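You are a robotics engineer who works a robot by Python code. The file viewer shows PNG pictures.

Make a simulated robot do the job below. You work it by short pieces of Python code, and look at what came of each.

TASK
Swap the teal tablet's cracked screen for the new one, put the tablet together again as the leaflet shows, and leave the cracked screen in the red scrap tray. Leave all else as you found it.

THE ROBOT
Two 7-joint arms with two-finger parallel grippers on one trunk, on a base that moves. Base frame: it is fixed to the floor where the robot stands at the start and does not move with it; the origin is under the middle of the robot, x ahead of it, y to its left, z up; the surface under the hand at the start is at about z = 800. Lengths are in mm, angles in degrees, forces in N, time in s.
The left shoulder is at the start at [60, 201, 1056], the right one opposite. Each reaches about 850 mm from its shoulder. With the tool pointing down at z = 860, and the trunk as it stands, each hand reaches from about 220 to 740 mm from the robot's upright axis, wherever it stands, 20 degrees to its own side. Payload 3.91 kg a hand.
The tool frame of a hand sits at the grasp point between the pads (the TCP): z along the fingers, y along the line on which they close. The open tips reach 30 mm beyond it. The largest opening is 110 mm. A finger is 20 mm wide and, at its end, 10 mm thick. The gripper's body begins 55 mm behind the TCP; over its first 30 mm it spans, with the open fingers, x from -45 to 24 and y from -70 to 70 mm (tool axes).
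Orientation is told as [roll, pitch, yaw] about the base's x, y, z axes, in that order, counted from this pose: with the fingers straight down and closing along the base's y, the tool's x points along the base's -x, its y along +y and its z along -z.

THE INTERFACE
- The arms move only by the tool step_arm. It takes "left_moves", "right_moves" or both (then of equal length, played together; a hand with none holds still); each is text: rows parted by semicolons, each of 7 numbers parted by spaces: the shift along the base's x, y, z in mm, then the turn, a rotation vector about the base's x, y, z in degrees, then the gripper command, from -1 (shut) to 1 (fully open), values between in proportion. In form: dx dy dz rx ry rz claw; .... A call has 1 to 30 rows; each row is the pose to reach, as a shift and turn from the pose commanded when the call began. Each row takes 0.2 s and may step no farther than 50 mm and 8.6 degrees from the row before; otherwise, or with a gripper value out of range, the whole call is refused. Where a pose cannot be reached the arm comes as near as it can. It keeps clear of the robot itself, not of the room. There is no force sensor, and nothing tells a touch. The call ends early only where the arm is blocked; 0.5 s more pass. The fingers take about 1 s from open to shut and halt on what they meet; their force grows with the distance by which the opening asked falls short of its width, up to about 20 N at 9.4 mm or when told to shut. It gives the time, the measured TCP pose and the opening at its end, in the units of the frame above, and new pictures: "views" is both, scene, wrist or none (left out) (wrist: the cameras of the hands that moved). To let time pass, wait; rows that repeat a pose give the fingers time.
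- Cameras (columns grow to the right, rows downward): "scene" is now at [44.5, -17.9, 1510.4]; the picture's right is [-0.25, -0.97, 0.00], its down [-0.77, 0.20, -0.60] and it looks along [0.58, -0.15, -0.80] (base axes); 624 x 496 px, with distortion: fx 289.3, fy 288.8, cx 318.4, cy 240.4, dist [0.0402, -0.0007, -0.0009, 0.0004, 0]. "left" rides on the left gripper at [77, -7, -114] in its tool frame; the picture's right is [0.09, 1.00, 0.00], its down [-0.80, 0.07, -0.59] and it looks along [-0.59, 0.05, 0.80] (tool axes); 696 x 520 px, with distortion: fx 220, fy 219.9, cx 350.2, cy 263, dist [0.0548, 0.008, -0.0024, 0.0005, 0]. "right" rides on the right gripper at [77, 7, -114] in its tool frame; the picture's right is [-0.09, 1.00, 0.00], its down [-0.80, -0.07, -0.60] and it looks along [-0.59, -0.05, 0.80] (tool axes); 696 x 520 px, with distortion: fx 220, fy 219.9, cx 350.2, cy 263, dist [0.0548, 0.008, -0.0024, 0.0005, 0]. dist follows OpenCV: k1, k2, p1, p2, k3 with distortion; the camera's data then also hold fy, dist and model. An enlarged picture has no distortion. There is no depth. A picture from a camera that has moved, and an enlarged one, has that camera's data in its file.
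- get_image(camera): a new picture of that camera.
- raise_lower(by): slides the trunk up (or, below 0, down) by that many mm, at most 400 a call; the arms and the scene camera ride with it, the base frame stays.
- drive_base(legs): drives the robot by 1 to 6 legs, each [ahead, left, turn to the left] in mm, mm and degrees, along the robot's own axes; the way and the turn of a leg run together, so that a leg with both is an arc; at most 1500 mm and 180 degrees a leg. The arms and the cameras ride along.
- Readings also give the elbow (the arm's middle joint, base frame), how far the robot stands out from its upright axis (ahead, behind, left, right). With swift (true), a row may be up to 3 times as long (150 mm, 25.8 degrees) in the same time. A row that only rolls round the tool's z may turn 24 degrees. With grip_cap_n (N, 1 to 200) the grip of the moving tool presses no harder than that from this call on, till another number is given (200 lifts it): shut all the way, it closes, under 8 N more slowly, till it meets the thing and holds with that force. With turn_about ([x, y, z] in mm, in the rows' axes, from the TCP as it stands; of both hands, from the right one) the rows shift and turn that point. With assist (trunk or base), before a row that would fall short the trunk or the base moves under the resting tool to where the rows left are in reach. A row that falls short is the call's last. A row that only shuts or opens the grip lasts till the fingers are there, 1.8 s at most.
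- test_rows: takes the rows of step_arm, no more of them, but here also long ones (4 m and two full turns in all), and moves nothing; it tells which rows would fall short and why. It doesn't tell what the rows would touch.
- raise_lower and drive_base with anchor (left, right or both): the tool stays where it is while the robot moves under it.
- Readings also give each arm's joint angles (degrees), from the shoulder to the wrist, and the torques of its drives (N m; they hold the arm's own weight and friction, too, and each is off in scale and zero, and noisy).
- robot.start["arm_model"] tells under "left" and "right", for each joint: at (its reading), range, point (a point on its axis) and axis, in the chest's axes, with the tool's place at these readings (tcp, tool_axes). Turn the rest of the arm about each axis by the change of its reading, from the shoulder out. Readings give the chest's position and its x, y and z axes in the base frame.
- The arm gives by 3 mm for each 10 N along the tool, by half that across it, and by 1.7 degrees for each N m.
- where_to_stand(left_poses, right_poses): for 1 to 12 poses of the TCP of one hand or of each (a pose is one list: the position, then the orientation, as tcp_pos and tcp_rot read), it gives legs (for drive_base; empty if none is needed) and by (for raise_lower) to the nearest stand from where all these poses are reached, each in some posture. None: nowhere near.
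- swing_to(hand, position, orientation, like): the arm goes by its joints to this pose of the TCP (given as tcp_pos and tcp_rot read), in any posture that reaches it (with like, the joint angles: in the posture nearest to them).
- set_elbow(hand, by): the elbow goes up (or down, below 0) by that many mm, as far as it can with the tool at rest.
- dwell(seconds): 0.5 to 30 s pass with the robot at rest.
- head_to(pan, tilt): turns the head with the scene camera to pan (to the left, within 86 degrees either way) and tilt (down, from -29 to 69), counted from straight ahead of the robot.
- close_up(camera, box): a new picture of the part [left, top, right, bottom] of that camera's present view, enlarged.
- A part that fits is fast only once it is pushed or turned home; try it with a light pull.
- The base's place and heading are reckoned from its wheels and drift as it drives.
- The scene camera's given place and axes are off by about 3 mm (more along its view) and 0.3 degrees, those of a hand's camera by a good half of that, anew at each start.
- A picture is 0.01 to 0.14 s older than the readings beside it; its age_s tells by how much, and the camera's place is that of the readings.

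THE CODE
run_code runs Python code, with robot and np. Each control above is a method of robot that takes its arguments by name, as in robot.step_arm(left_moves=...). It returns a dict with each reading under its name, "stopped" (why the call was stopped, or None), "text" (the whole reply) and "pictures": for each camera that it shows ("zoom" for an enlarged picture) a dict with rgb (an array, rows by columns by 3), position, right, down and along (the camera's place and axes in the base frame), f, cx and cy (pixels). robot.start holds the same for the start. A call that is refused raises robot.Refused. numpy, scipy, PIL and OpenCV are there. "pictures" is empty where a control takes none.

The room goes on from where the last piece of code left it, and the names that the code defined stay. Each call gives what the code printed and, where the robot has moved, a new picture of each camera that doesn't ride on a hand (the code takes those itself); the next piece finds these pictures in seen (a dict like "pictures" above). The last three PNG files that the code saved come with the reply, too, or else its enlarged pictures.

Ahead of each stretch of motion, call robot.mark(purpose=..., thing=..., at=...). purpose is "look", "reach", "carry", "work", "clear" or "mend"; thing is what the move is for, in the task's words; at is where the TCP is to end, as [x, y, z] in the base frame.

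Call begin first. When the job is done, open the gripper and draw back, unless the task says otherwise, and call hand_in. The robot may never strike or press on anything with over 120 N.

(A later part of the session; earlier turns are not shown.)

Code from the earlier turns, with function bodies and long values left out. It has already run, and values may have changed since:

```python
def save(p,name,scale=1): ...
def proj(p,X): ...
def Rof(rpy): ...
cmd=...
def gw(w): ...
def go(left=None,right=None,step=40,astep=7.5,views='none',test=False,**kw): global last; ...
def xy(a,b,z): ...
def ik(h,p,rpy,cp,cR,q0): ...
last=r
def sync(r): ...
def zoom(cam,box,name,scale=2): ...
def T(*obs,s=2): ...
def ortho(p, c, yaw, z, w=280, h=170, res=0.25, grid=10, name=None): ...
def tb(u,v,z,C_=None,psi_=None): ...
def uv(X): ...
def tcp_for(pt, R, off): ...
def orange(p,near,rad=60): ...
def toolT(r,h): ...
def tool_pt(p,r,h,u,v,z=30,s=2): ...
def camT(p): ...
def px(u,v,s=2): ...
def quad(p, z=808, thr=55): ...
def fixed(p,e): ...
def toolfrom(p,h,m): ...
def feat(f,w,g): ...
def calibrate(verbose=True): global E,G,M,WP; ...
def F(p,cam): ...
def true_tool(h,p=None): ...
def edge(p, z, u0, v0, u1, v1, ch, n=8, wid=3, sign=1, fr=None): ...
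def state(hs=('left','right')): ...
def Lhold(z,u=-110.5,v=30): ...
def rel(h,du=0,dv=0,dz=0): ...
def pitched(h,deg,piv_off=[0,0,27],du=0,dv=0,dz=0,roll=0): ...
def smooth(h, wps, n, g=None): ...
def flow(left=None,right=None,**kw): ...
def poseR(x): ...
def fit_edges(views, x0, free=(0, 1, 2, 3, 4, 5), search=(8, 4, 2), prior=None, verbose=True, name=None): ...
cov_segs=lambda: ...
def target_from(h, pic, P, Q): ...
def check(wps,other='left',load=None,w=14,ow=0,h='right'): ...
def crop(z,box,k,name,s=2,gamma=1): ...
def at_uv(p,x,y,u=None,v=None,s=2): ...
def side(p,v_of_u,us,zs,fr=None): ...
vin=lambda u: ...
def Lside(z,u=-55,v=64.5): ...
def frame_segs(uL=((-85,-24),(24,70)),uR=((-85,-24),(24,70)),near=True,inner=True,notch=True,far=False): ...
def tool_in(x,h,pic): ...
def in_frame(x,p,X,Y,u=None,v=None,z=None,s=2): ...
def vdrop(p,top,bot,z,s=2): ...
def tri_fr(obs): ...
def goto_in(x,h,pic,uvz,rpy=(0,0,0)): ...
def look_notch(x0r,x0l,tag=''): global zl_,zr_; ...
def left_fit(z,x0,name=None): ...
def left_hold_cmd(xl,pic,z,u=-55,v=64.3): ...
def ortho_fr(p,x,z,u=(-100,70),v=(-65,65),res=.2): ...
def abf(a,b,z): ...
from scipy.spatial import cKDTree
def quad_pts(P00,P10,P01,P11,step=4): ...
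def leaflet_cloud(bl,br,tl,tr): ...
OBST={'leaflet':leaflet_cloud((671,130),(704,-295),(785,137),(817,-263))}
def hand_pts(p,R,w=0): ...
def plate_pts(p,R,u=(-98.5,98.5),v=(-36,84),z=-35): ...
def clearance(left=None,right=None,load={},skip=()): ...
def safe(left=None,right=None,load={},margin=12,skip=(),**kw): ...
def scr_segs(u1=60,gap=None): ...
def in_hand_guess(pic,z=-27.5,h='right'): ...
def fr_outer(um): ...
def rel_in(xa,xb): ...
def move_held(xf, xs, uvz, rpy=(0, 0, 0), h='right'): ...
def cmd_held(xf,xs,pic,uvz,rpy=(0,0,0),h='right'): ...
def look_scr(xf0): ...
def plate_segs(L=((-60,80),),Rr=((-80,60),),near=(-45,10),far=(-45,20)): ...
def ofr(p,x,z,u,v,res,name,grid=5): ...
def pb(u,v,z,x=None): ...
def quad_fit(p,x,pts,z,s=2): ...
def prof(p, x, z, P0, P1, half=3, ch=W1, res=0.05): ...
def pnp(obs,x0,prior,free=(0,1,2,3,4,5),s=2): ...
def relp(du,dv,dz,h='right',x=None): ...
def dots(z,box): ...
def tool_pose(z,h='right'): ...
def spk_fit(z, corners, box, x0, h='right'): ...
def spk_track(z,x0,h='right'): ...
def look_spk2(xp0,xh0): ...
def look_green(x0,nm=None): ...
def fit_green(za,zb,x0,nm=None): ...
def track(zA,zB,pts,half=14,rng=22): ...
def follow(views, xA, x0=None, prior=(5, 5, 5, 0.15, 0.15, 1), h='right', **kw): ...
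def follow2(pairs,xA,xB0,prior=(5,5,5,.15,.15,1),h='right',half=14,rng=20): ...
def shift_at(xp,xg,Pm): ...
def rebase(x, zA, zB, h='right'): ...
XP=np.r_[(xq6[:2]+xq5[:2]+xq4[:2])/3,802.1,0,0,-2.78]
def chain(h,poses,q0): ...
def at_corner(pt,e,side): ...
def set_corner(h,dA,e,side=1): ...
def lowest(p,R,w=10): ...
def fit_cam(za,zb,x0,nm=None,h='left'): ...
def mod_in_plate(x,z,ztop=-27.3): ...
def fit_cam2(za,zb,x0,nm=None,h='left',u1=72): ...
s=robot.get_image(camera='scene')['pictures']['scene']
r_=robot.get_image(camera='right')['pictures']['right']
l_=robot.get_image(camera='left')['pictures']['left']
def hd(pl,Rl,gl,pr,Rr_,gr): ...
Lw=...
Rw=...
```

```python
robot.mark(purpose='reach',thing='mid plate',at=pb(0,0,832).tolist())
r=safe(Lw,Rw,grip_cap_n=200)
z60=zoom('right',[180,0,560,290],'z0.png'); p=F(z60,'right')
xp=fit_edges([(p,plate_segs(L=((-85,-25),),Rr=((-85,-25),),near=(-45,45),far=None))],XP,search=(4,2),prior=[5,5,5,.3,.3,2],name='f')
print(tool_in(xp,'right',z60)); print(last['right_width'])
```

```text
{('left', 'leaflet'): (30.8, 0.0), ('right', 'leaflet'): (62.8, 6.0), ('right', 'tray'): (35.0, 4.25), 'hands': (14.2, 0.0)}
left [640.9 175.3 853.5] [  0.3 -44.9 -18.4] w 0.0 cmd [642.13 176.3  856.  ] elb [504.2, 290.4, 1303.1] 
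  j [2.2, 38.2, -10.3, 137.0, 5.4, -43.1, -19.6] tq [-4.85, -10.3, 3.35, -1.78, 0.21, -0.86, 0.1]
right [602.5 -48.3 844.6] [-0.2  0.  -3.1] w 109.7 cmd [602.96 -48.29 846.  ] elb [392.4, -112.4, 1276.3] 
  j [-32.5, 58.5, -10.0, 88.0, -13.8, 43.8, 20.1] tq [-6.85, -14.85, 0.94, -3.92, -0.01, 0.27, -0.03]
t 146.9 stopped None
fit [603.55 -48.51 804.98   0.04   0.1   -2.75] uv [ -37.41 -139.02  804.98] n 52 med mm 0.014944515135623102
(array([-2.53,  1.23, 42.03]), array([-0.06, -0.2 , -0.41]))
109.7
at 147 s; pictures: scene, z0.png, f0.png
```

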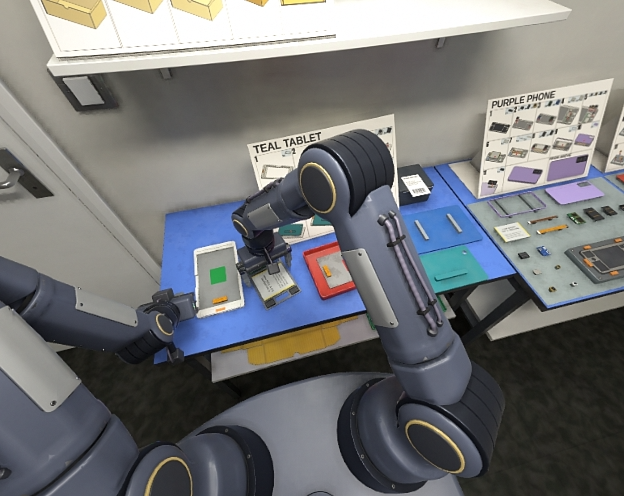

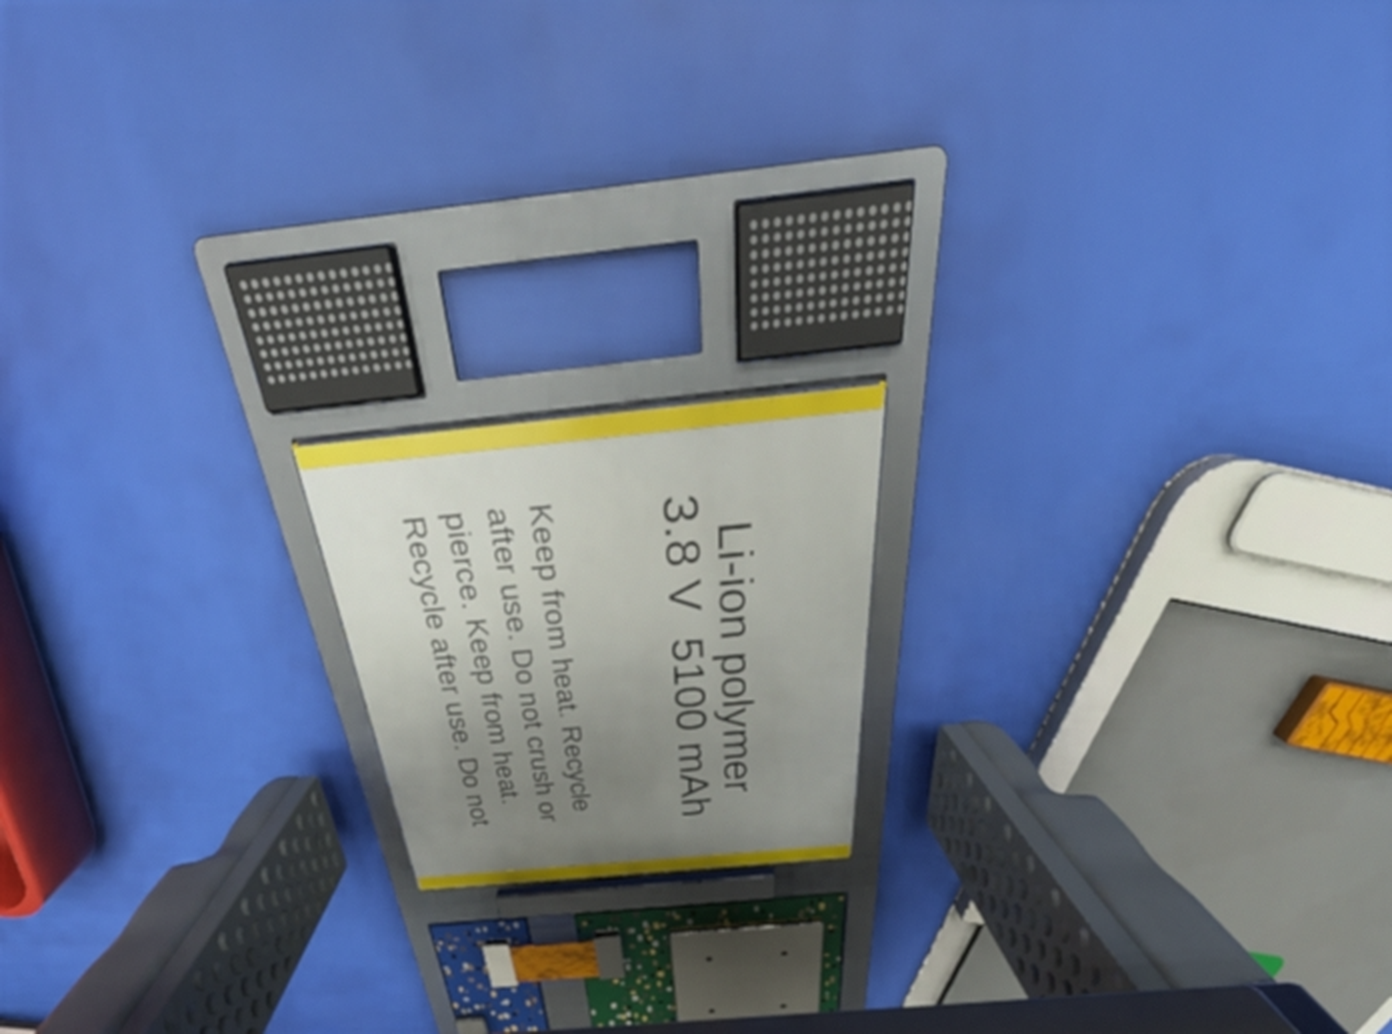

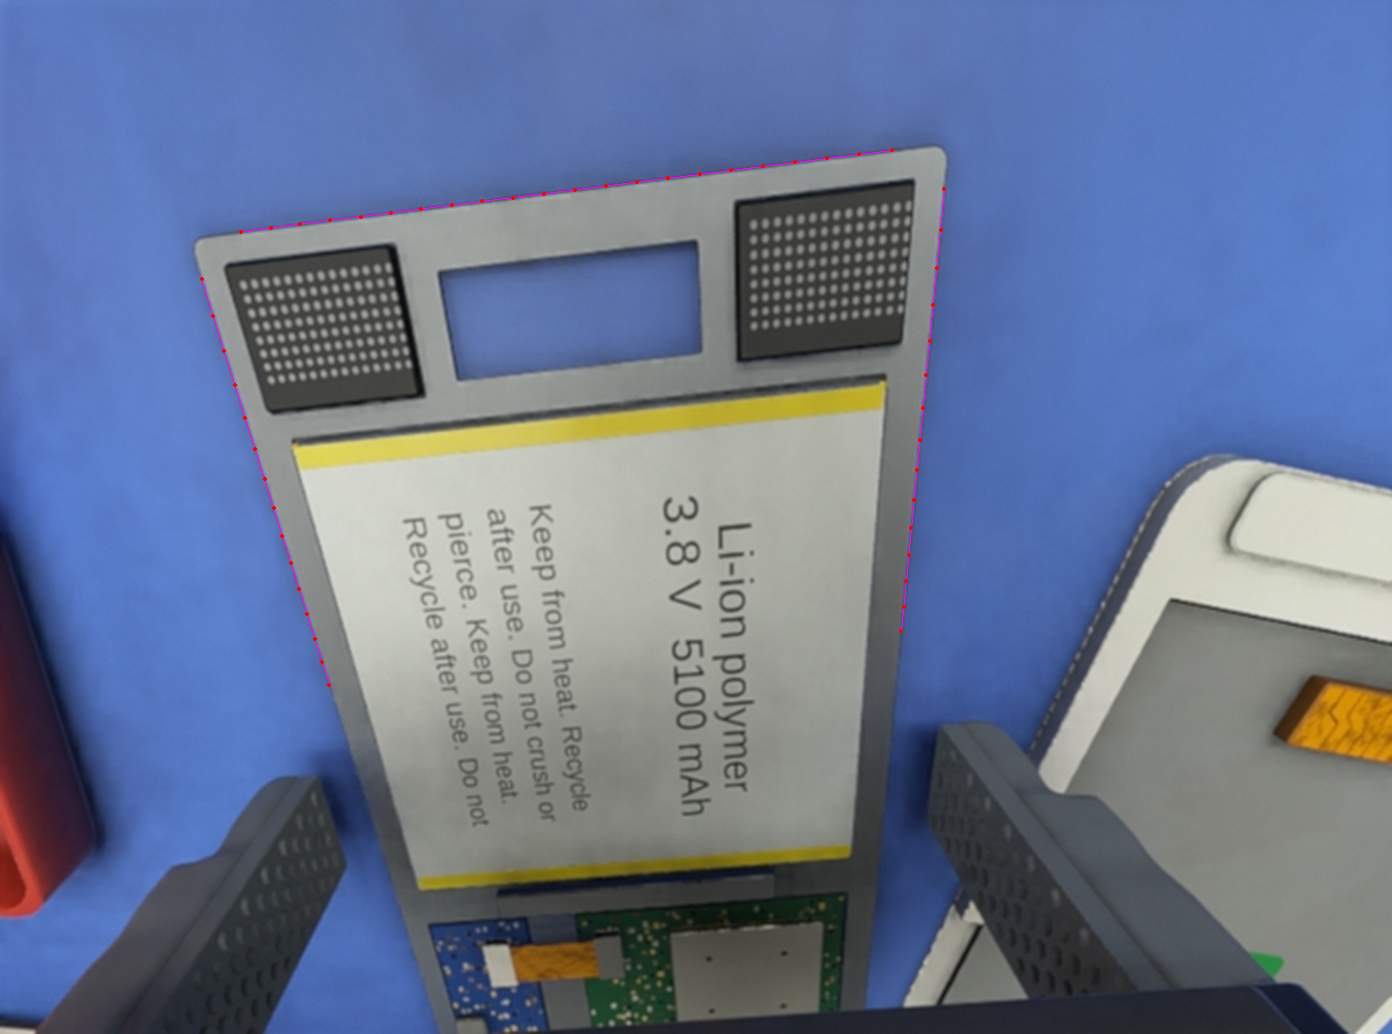

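```python
XP=np.r_[xp[:2],802.1,0,0,xp[5]]
P,Q=goto_in(np.r_[xp[:3],0,0,xp[5]],'right',z60,(-4,0,28.2)); print(P,Q.as_euler('xyz',degrees=True))
r=go(right=[(P+[0,0,6],Q,None,1),(P,Q,None,2)])
z61=zoom('right',[180,0,560,290],'z0.png'); p=F(z61,'right')
PS=plate_segs(L=((-85,-25),),Rr=((-85,-25),),near=(-45,45),far=None)
xp=fit_edges([(p,PS)],xp,search=(4,2),prior=[5,5,5,.3,.3,2])
print(tool_in(xp,'right',z61))
```

```text
[601.35 -49.42 832.16] [ 0.03  0.4  -2.39]
right [599.8 -49.7 831.1] [-0.2  0.1 -2.6] w 109.7 cmd [601.35 -49.42 832.16] elb [397.8, -110.9, 1269.7] 
  j [-31.8, 60.0, -10.0, 88.2, -14.1, 42.1, 19.7] tq [-6.73, -15.36, 0.6, -3.35, 0.04, 0.13, -0.01]
t 148.0 stopped None
fit [602.85 -49.2  804.74   0.07   0.14  -2.66] uv [ -37.85 -139.88  804.74] n 52 med mm 0.0127037565775619
(array([-3.56, -0.42, 27.95]), array([-0.25, -0.13,  0.1 ]))
at 148 s; pictures: scene, z0.png
```

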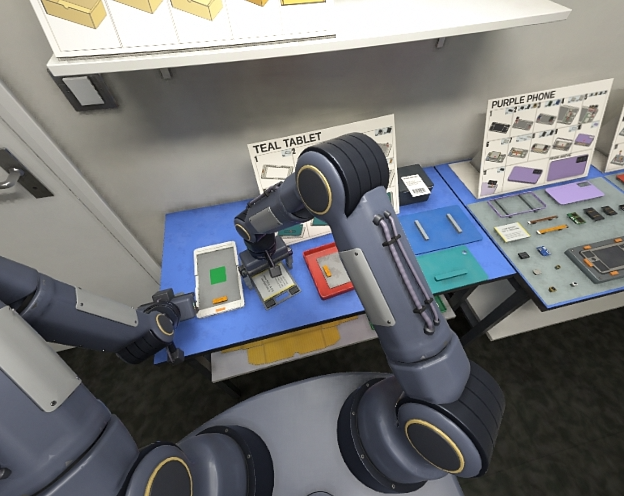

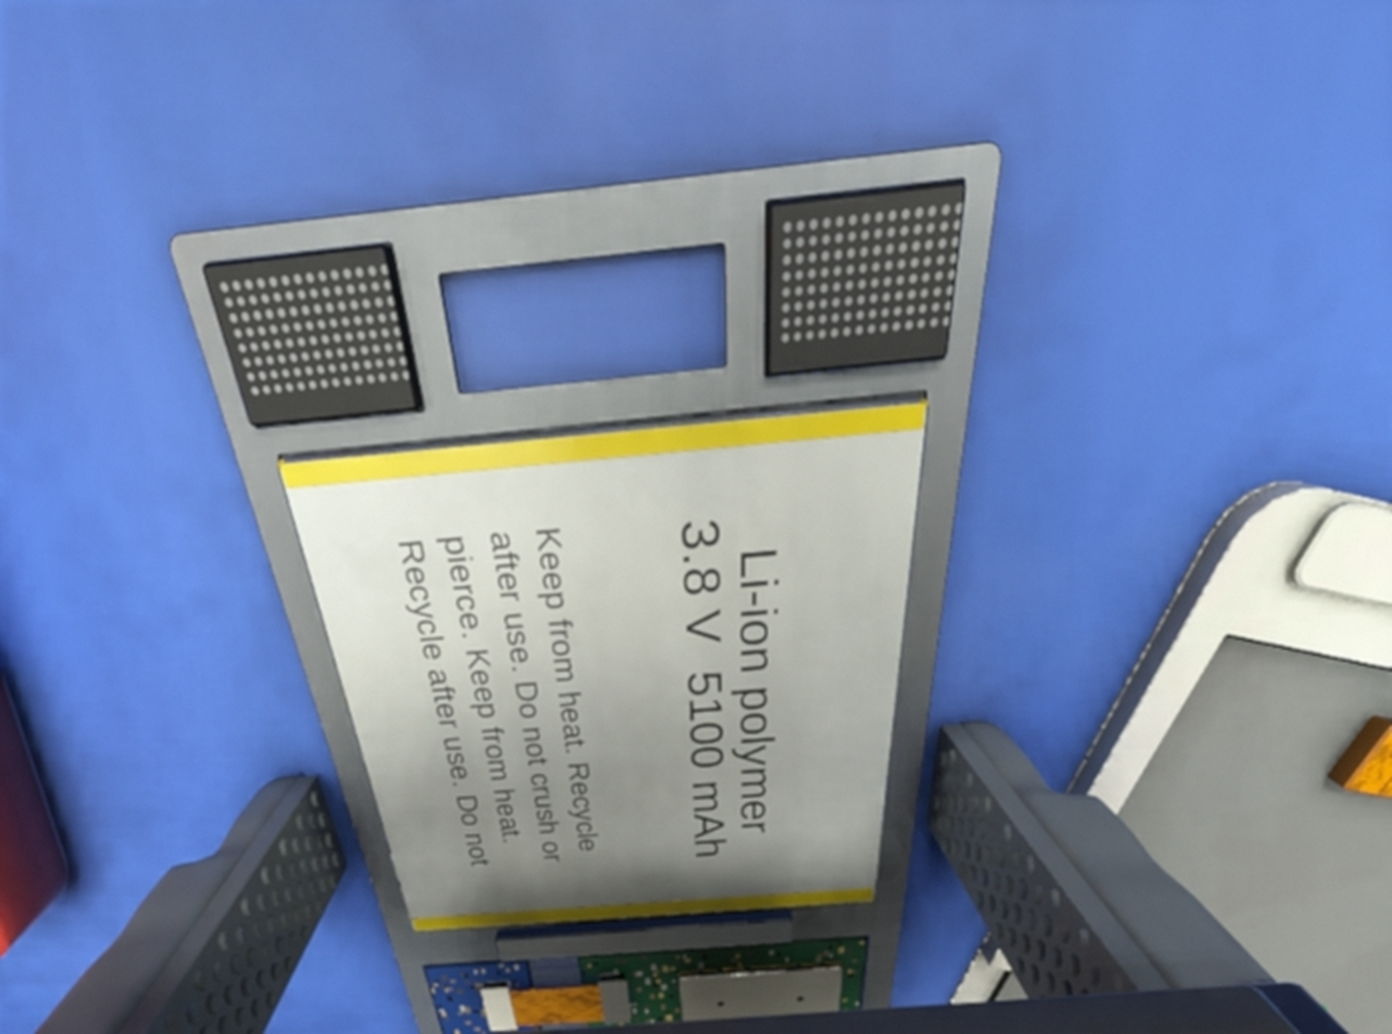

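```python
r=go(right=[(None,None,gw(92),1),(None,None,None,2)],grip_cap_n=200)
z62=zoom('right',[180,0,560,290],'z0.png'); p=F(z62,'right')
xp=fit_edges([(p,PS)],xp,search=(4,2),prior=[5,5,5,.3,.3,2]); print(tool_in(xp,'right',z62))
robot.mark(purpose='carry',thing='mid plate',at=tb(-4,0,836).tolist())
r=go(right=[(relp(-1,0,4),None,None,2),(relp(-6,1,14),None,None,2)])
z63=zoom('right',[180,0,560,290],'z0.png'); p=F(z63,'right')
g0=in_hand_guess(z63,-28); g0[:3]+=Rof(g0[3:]).apply([3.6,0,0])
xs=fit_edges([(p,PS)],g0,search=(4,2),prior=[5,5,5,1,1,2]); print(tool_in(xs,'right',z63))
zl=zoom('left',[150,0,560,300],'zl.png')
```

```text
right [599.3 -49.7 831.5] [-0.2  0.2 -2.6] w 103.9 cmd [601.35 -49.42 832.16] elb [397.8, -110.9, 1269.7] 
  j [-31.8, 59.9, -10.0, 88.3, -14.1, 42.2, 19.7] tq [-6.6, -14.93, 0.95, -3.54, 0.0, 0.24, -0.02]
t 148.9 stopped None
fit [602.92 -49.95 804.69   0.09   0.16  -2.66] uv [ -37.55 -140.58  804.69] n 52 med mm 0.01354940562242031
(array([-4.2 ,  0.31, 28.42]), array([-0.27, -0.08,  0.09]))
right [594.4 -48.8 846.2] [-0.2  0.2 -2.6] w 92.0 cmd [595.41 -48.13 846.16] elb [388.1, -108.7, 1278.0] 
  j [-32.7, 57.7, -10.1, 89.8, -14.0, 43.0, 20.0] tq [-5.93, -14.54, 0.62, -4.18, 0.04, 0.28, -0.02]
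t 150.1 stopped None
fit [596.87 -42.92 819.02  -0.09   0.18  -1.73] uv [ -45.49 -135.8   819.02] n 14 med mm 0.030655340480764355
(array([-3.59, -3.72, 28.94]), array([-0.03, -0.08, -0.85]))
at 150 s; pictures: scene, z0.png, zl.png
```

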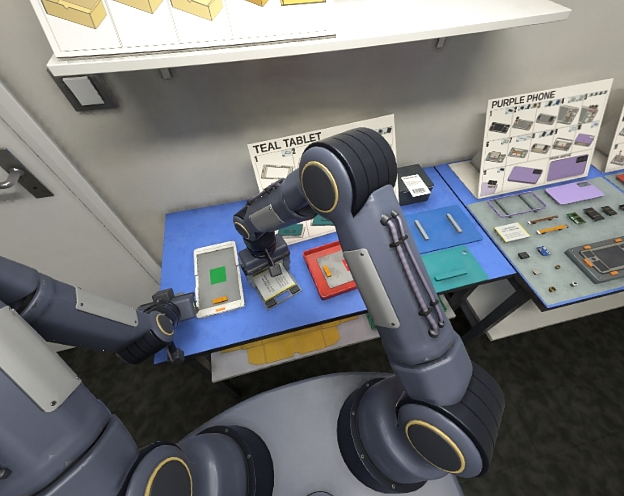

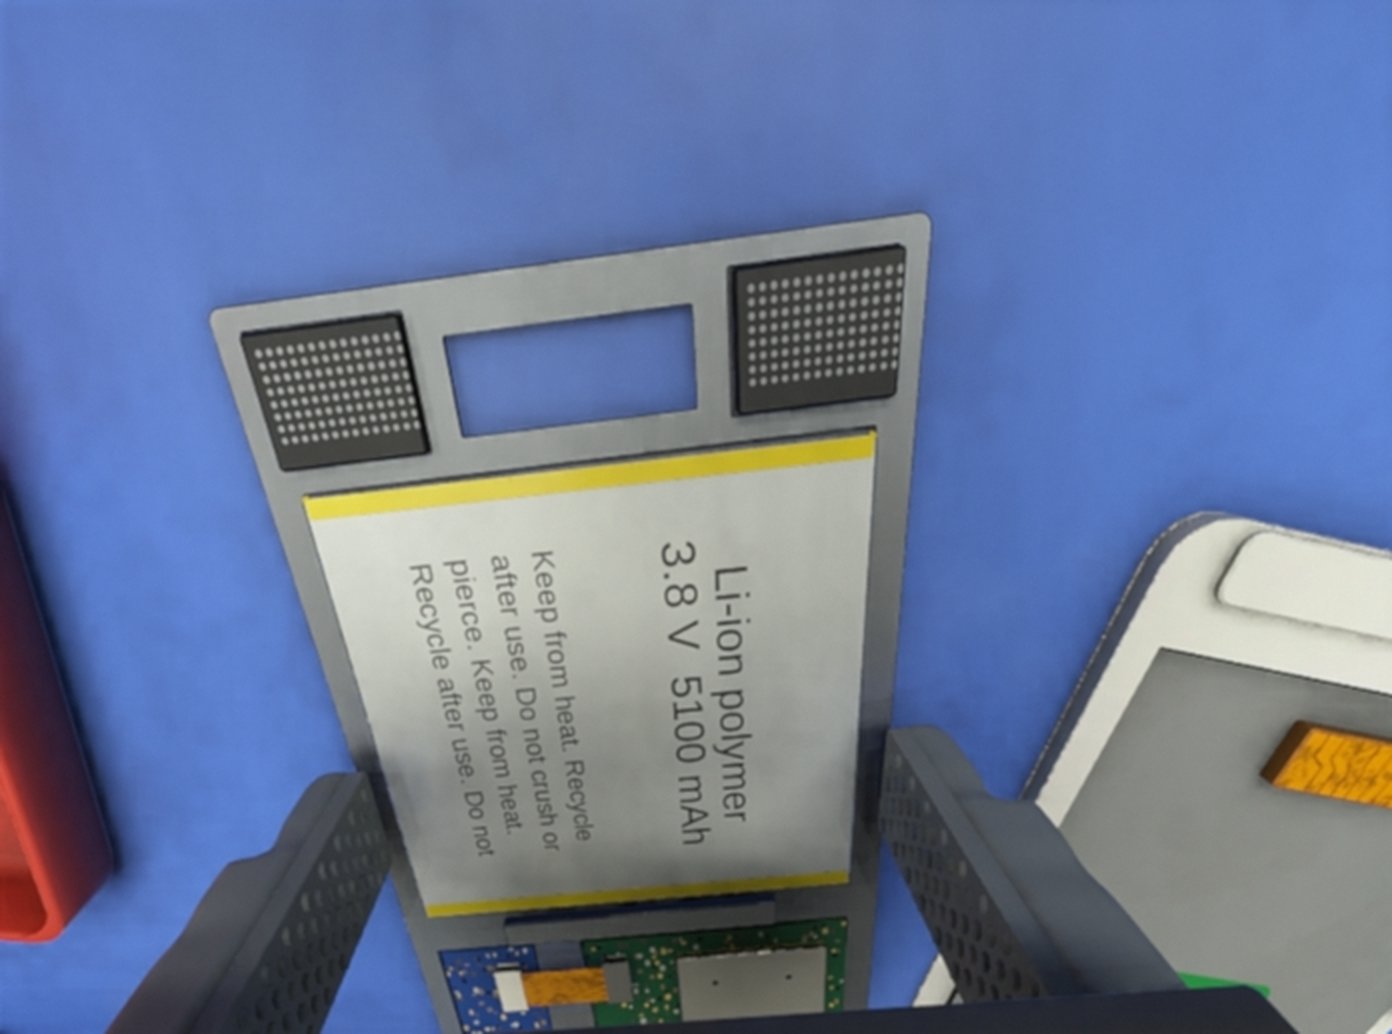

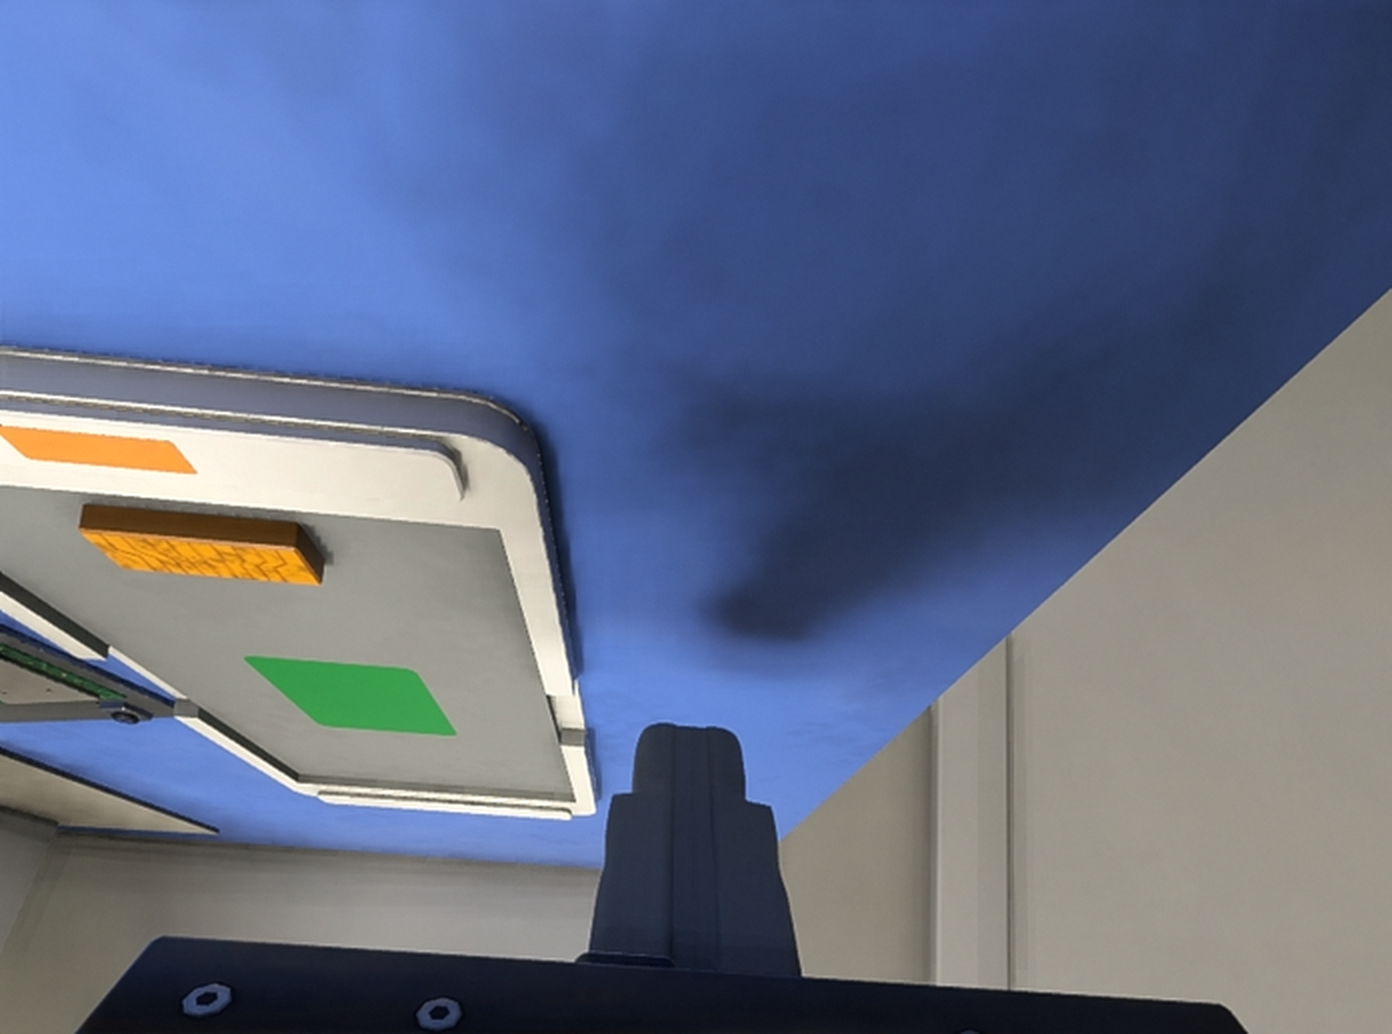

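```python
p=F(z63,'right')
xp2=fit_edges([(p,PS)],xp,search=(6,4,2),prior=[5,5,5,.3,.3,2]); print(tool_in(xp2,'right',z63))
za=zoom('right',[245,195,325,255],'za.png')
l_=robot.get_image(camera='left')['pictures']['left']
print(proj(F(l_,'left'),[pb(-4,50,812),pb(-4,-50,812),pb(90,52,802),pb(-90,-52,802)]))
zb=zoom('left',[20,90,220,240],'zb.png')
zc=zoom('right',[400,180,480,240],'zc.png')
```

```text
fit [602.83 -48.25 805.7    0.11   0.21  -1.46] uv [ -38.17 -138.99  805.7 ] n 52 med mm 0.013365017593022232
(array([-9.76,  1.59, 42.24]), array([-0.23, -0.12, -1.12]))
[[   79.05   175.2 ]
 [  -54.44   175.19]
 [  211.12   216.55]
 [-1290.32  -204.27]]
at 150 s; pictures: za.png, zb.png, zc.png
```

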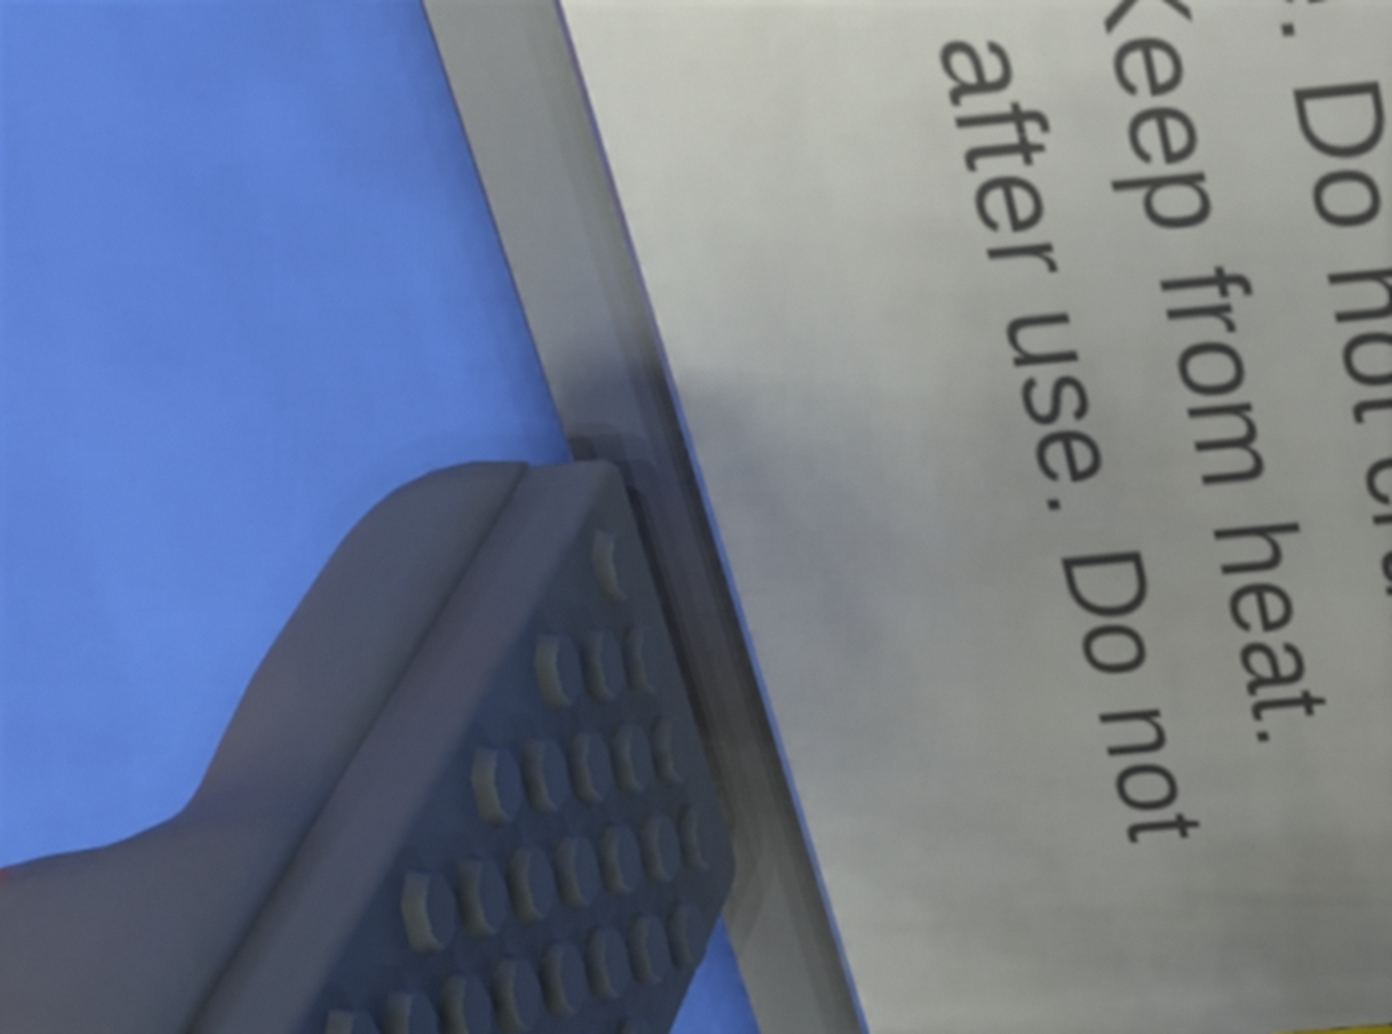

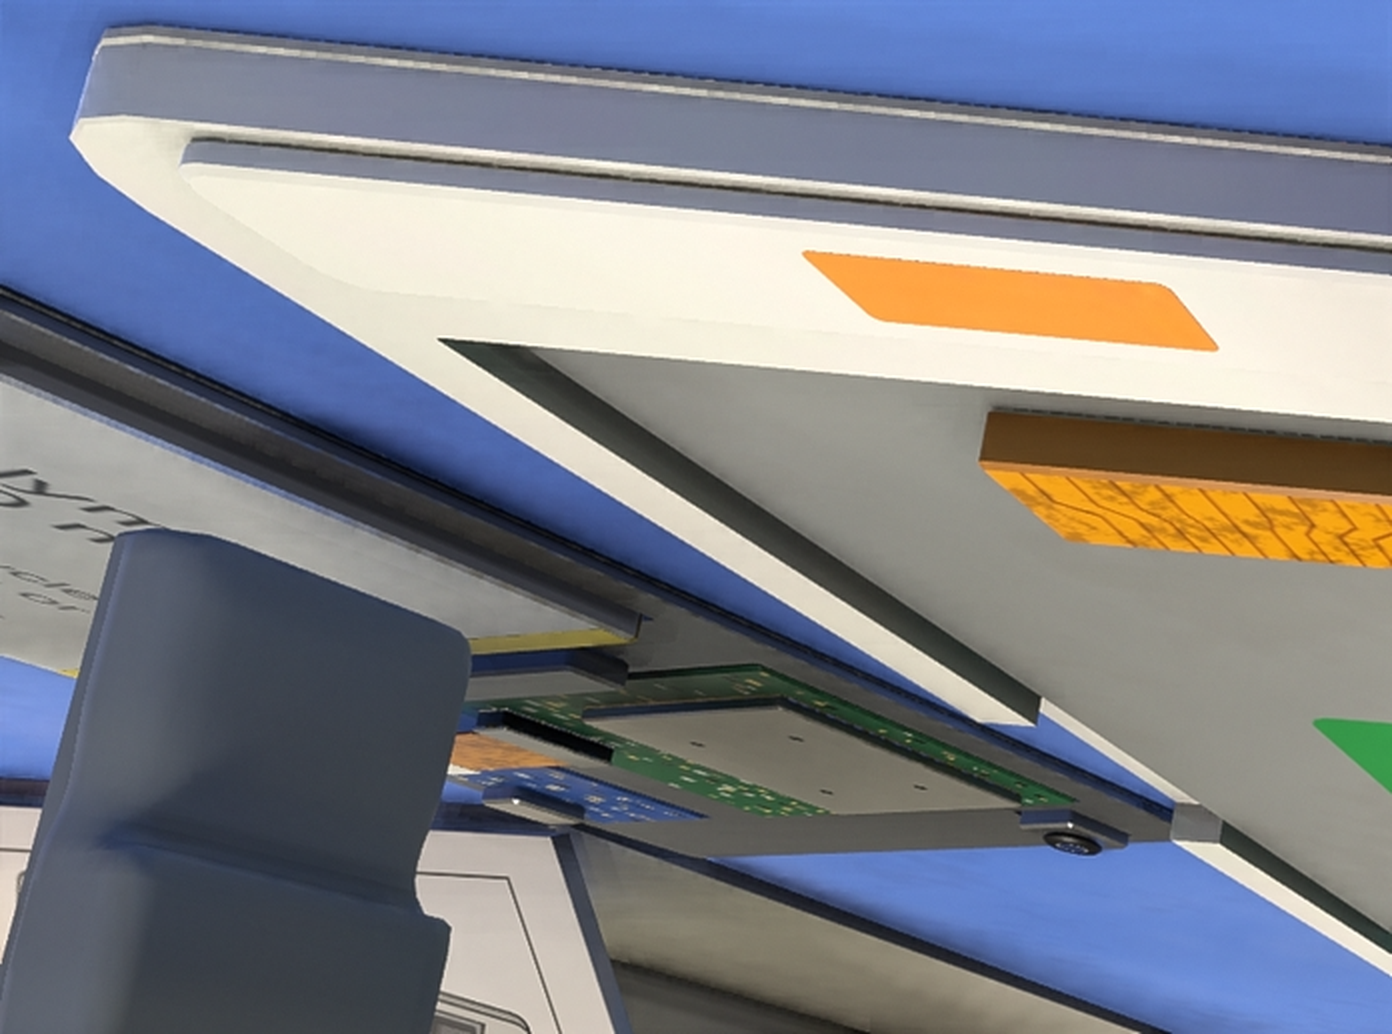

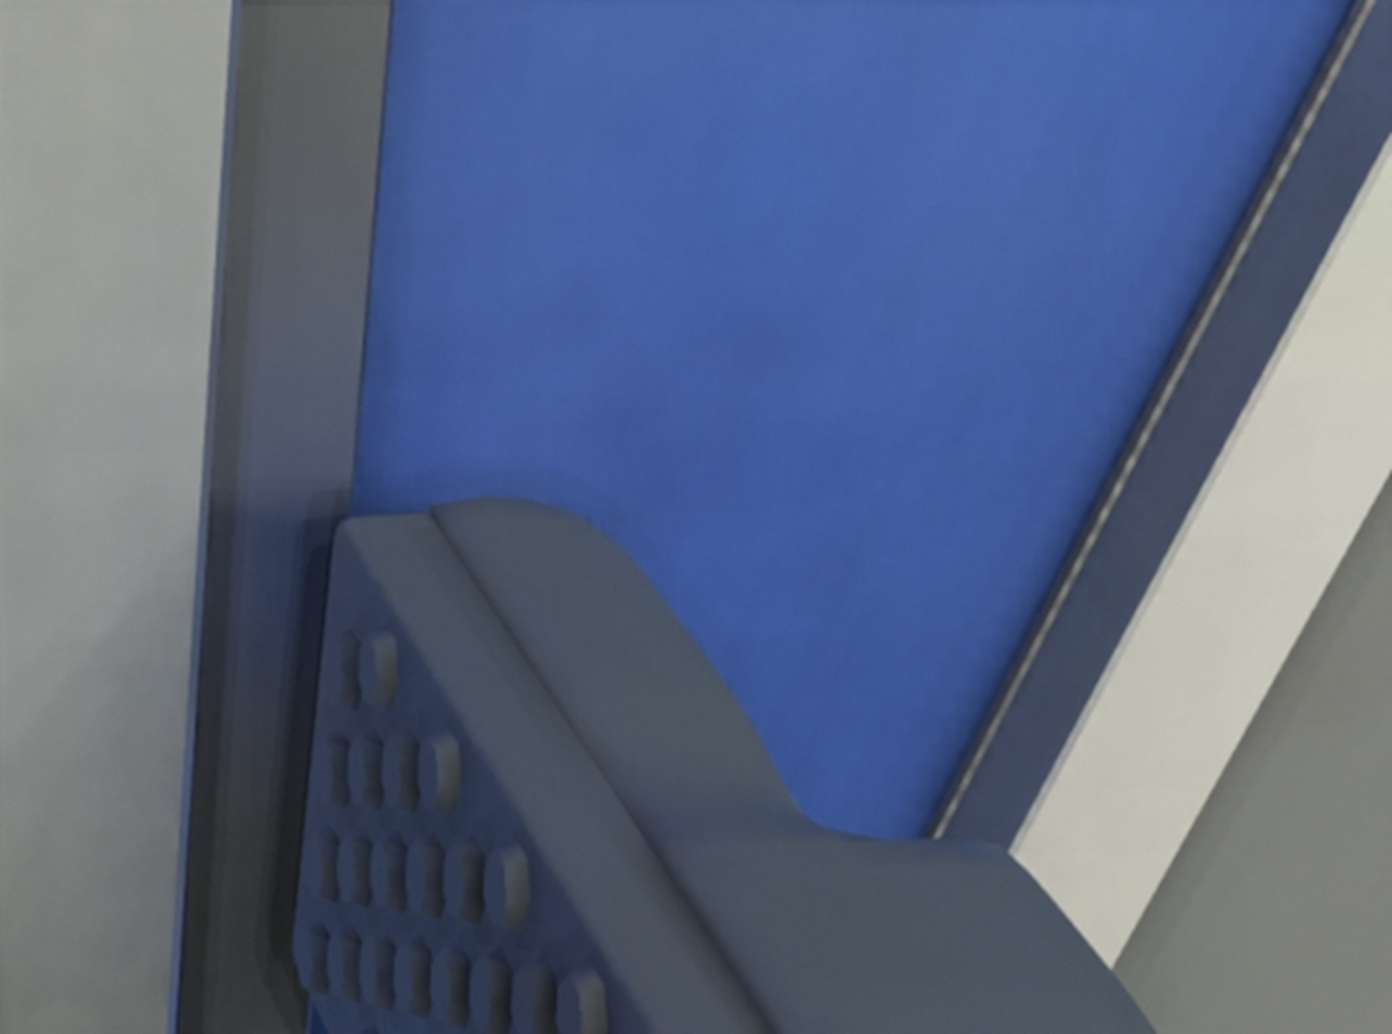

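```python
XP=np.r_[xp2[:2],802.1,0,0,xp2[5]]
P,Q=goto_in(np.r_[xp2[:3],0.1,0.15,xp2[5]],'right',z63,(-6,0,25.6)); print(P,Q.as_euler('xyz',degrees=True))
robot.mark(purpose='mend',thing='mid plate',at=P.tolist())
r=go(right=[(P+[0,0,13],Q,1,1),(P+[0,0,10],Q,1,1),(P+[0,0,5],Q,1,1),(P,Q,None,2)])
z64=zoom('right',[180,0,560,290],'z0.png'); p=F(z64,'right')
xp=fit_edges([(p,PS)],xp2,search=(4,2),prior=[5,5,5,.3,.3,2])
print(tool_in(xp,'right',z64))
zb=zoom('left',[20,110,170,220],'zb.png')
```

```text
[599.04 -49.78 829.5 ] [ 0.25  0.45 -1.27]
right [597.2 -50.3 829.7] [ 0.1 -0.1 -1.4] w 110.2 cmd [599.04 -49.78 829.5 ] elb [397.2, -112.8, 1267.6] 
  j [-31.6, 59.7, -9.8, 88.9, -14.5, 41.5, 18.7] tq [-6.77, -12.6, 0.68, -3.66, 0.04, -0.02, -0.03]
t 151.4 stopped None
fit [602.81 -49.87 804.92   0.13   0.17  -1.6 ] uv [ -37.68 -140.54  804.92] n 52 med mm 0.011185520994791033
(array([-6.32, -0.62, 27.41]), array([-0.08, -0.29,  0.09]))
at 151 s; pictures: scene, z0.png, zb.png
```

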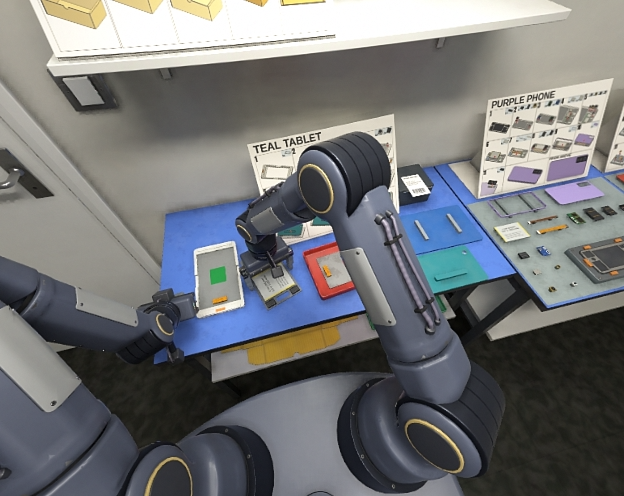

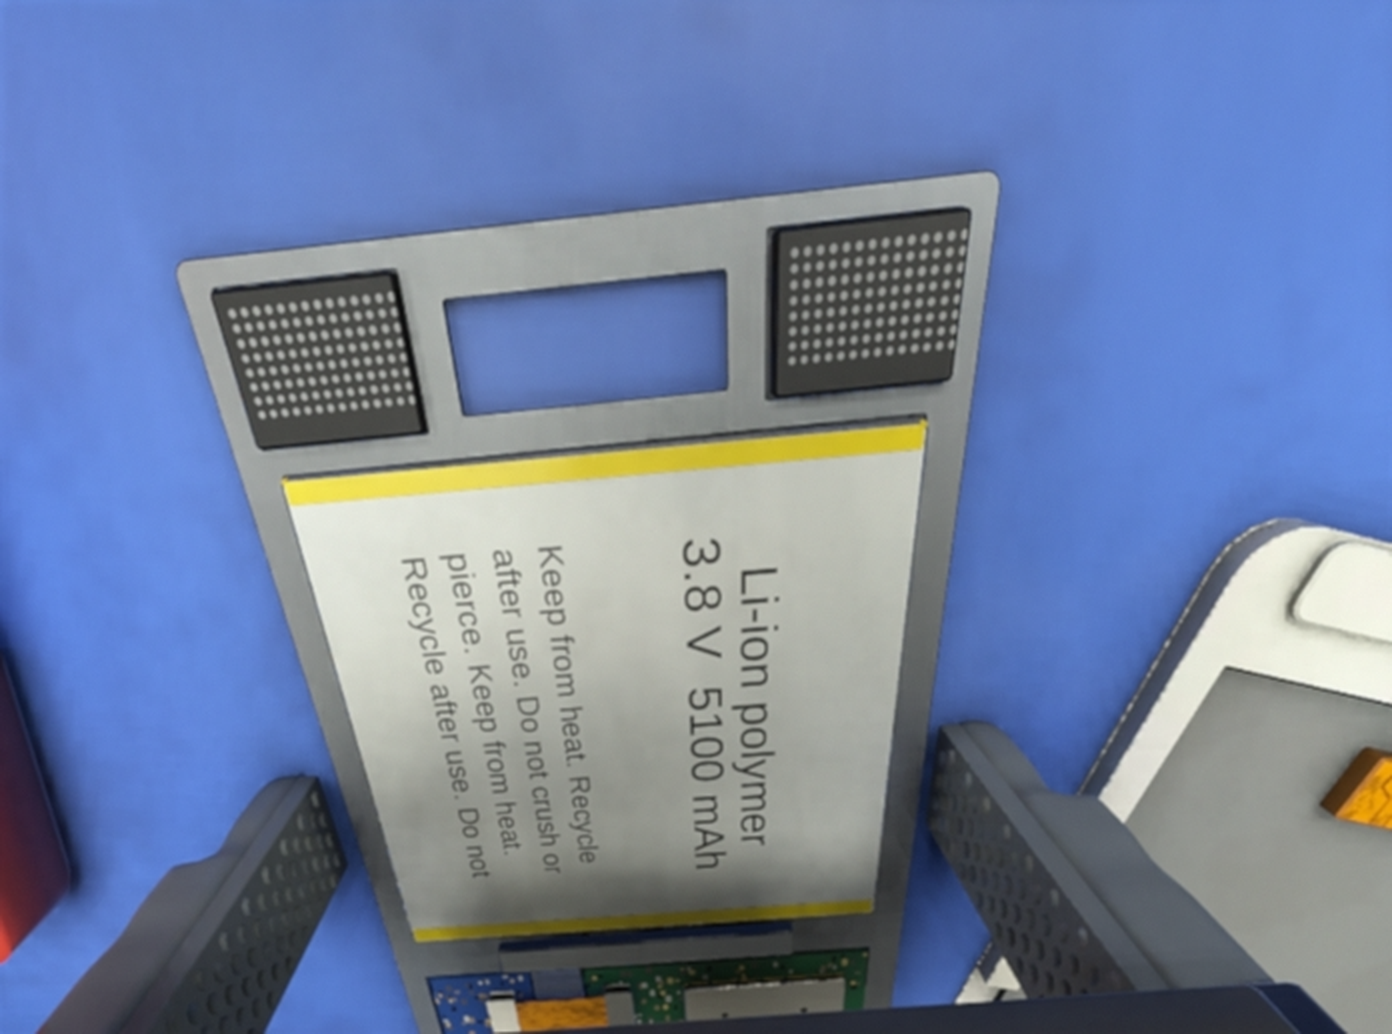

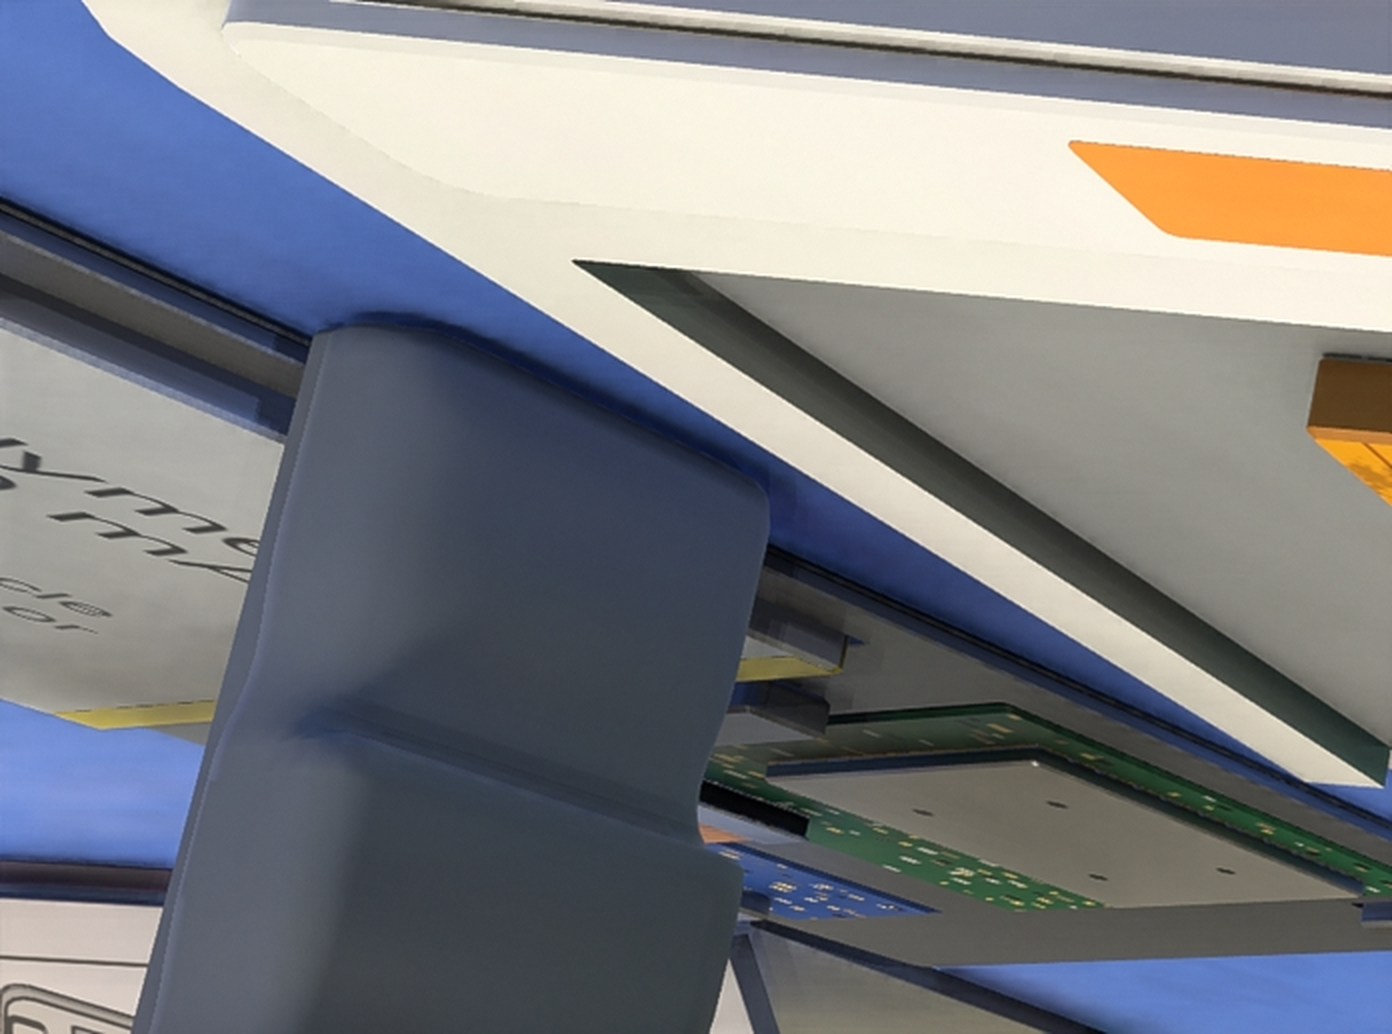

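```python
r=go(right=[(relp(0,0.3,-1.2),None,gw(92),1),(None,None,None,3)])
z65=zoom('right',[180,0,560,290],'z0.png'); p=F(z65,'right')
xp=fit_edges([(p,PS)],xp,search=(4,2),prior=[5,5,5,.3,.3,2])
print(tool_in(xp,'right',z65))
zb=zoom('left',[20,110,170,220],'zb.png')
```

```text
right [597.2 -50.  829.7] [ 0.1 -0.1 -1.3] w 104.4 cmd [599.04 -49.48 828.3 ] elb [397.2, -113.0, 1268.7] 
  j [-31.6, 59.8, -9.8, 88.9, -14.5, 41.5, 18.7] tq [-6.37, -12.29, 0.71, -2.71, -0.07, -0.07, 0.0]
t 152.3 stopped None
fit [602.78 -50.48 804.97   0.15   0.15  -1.55] uv [ -37.52 -141.12  804.97] n 52 med mm 0.01046069470879301
(array([-6.32,  0.23, 27.44]), array([-0.13, -0.26,  0.1 ]))
at 152 s; pictures: scene, z0.png, zb.png
```

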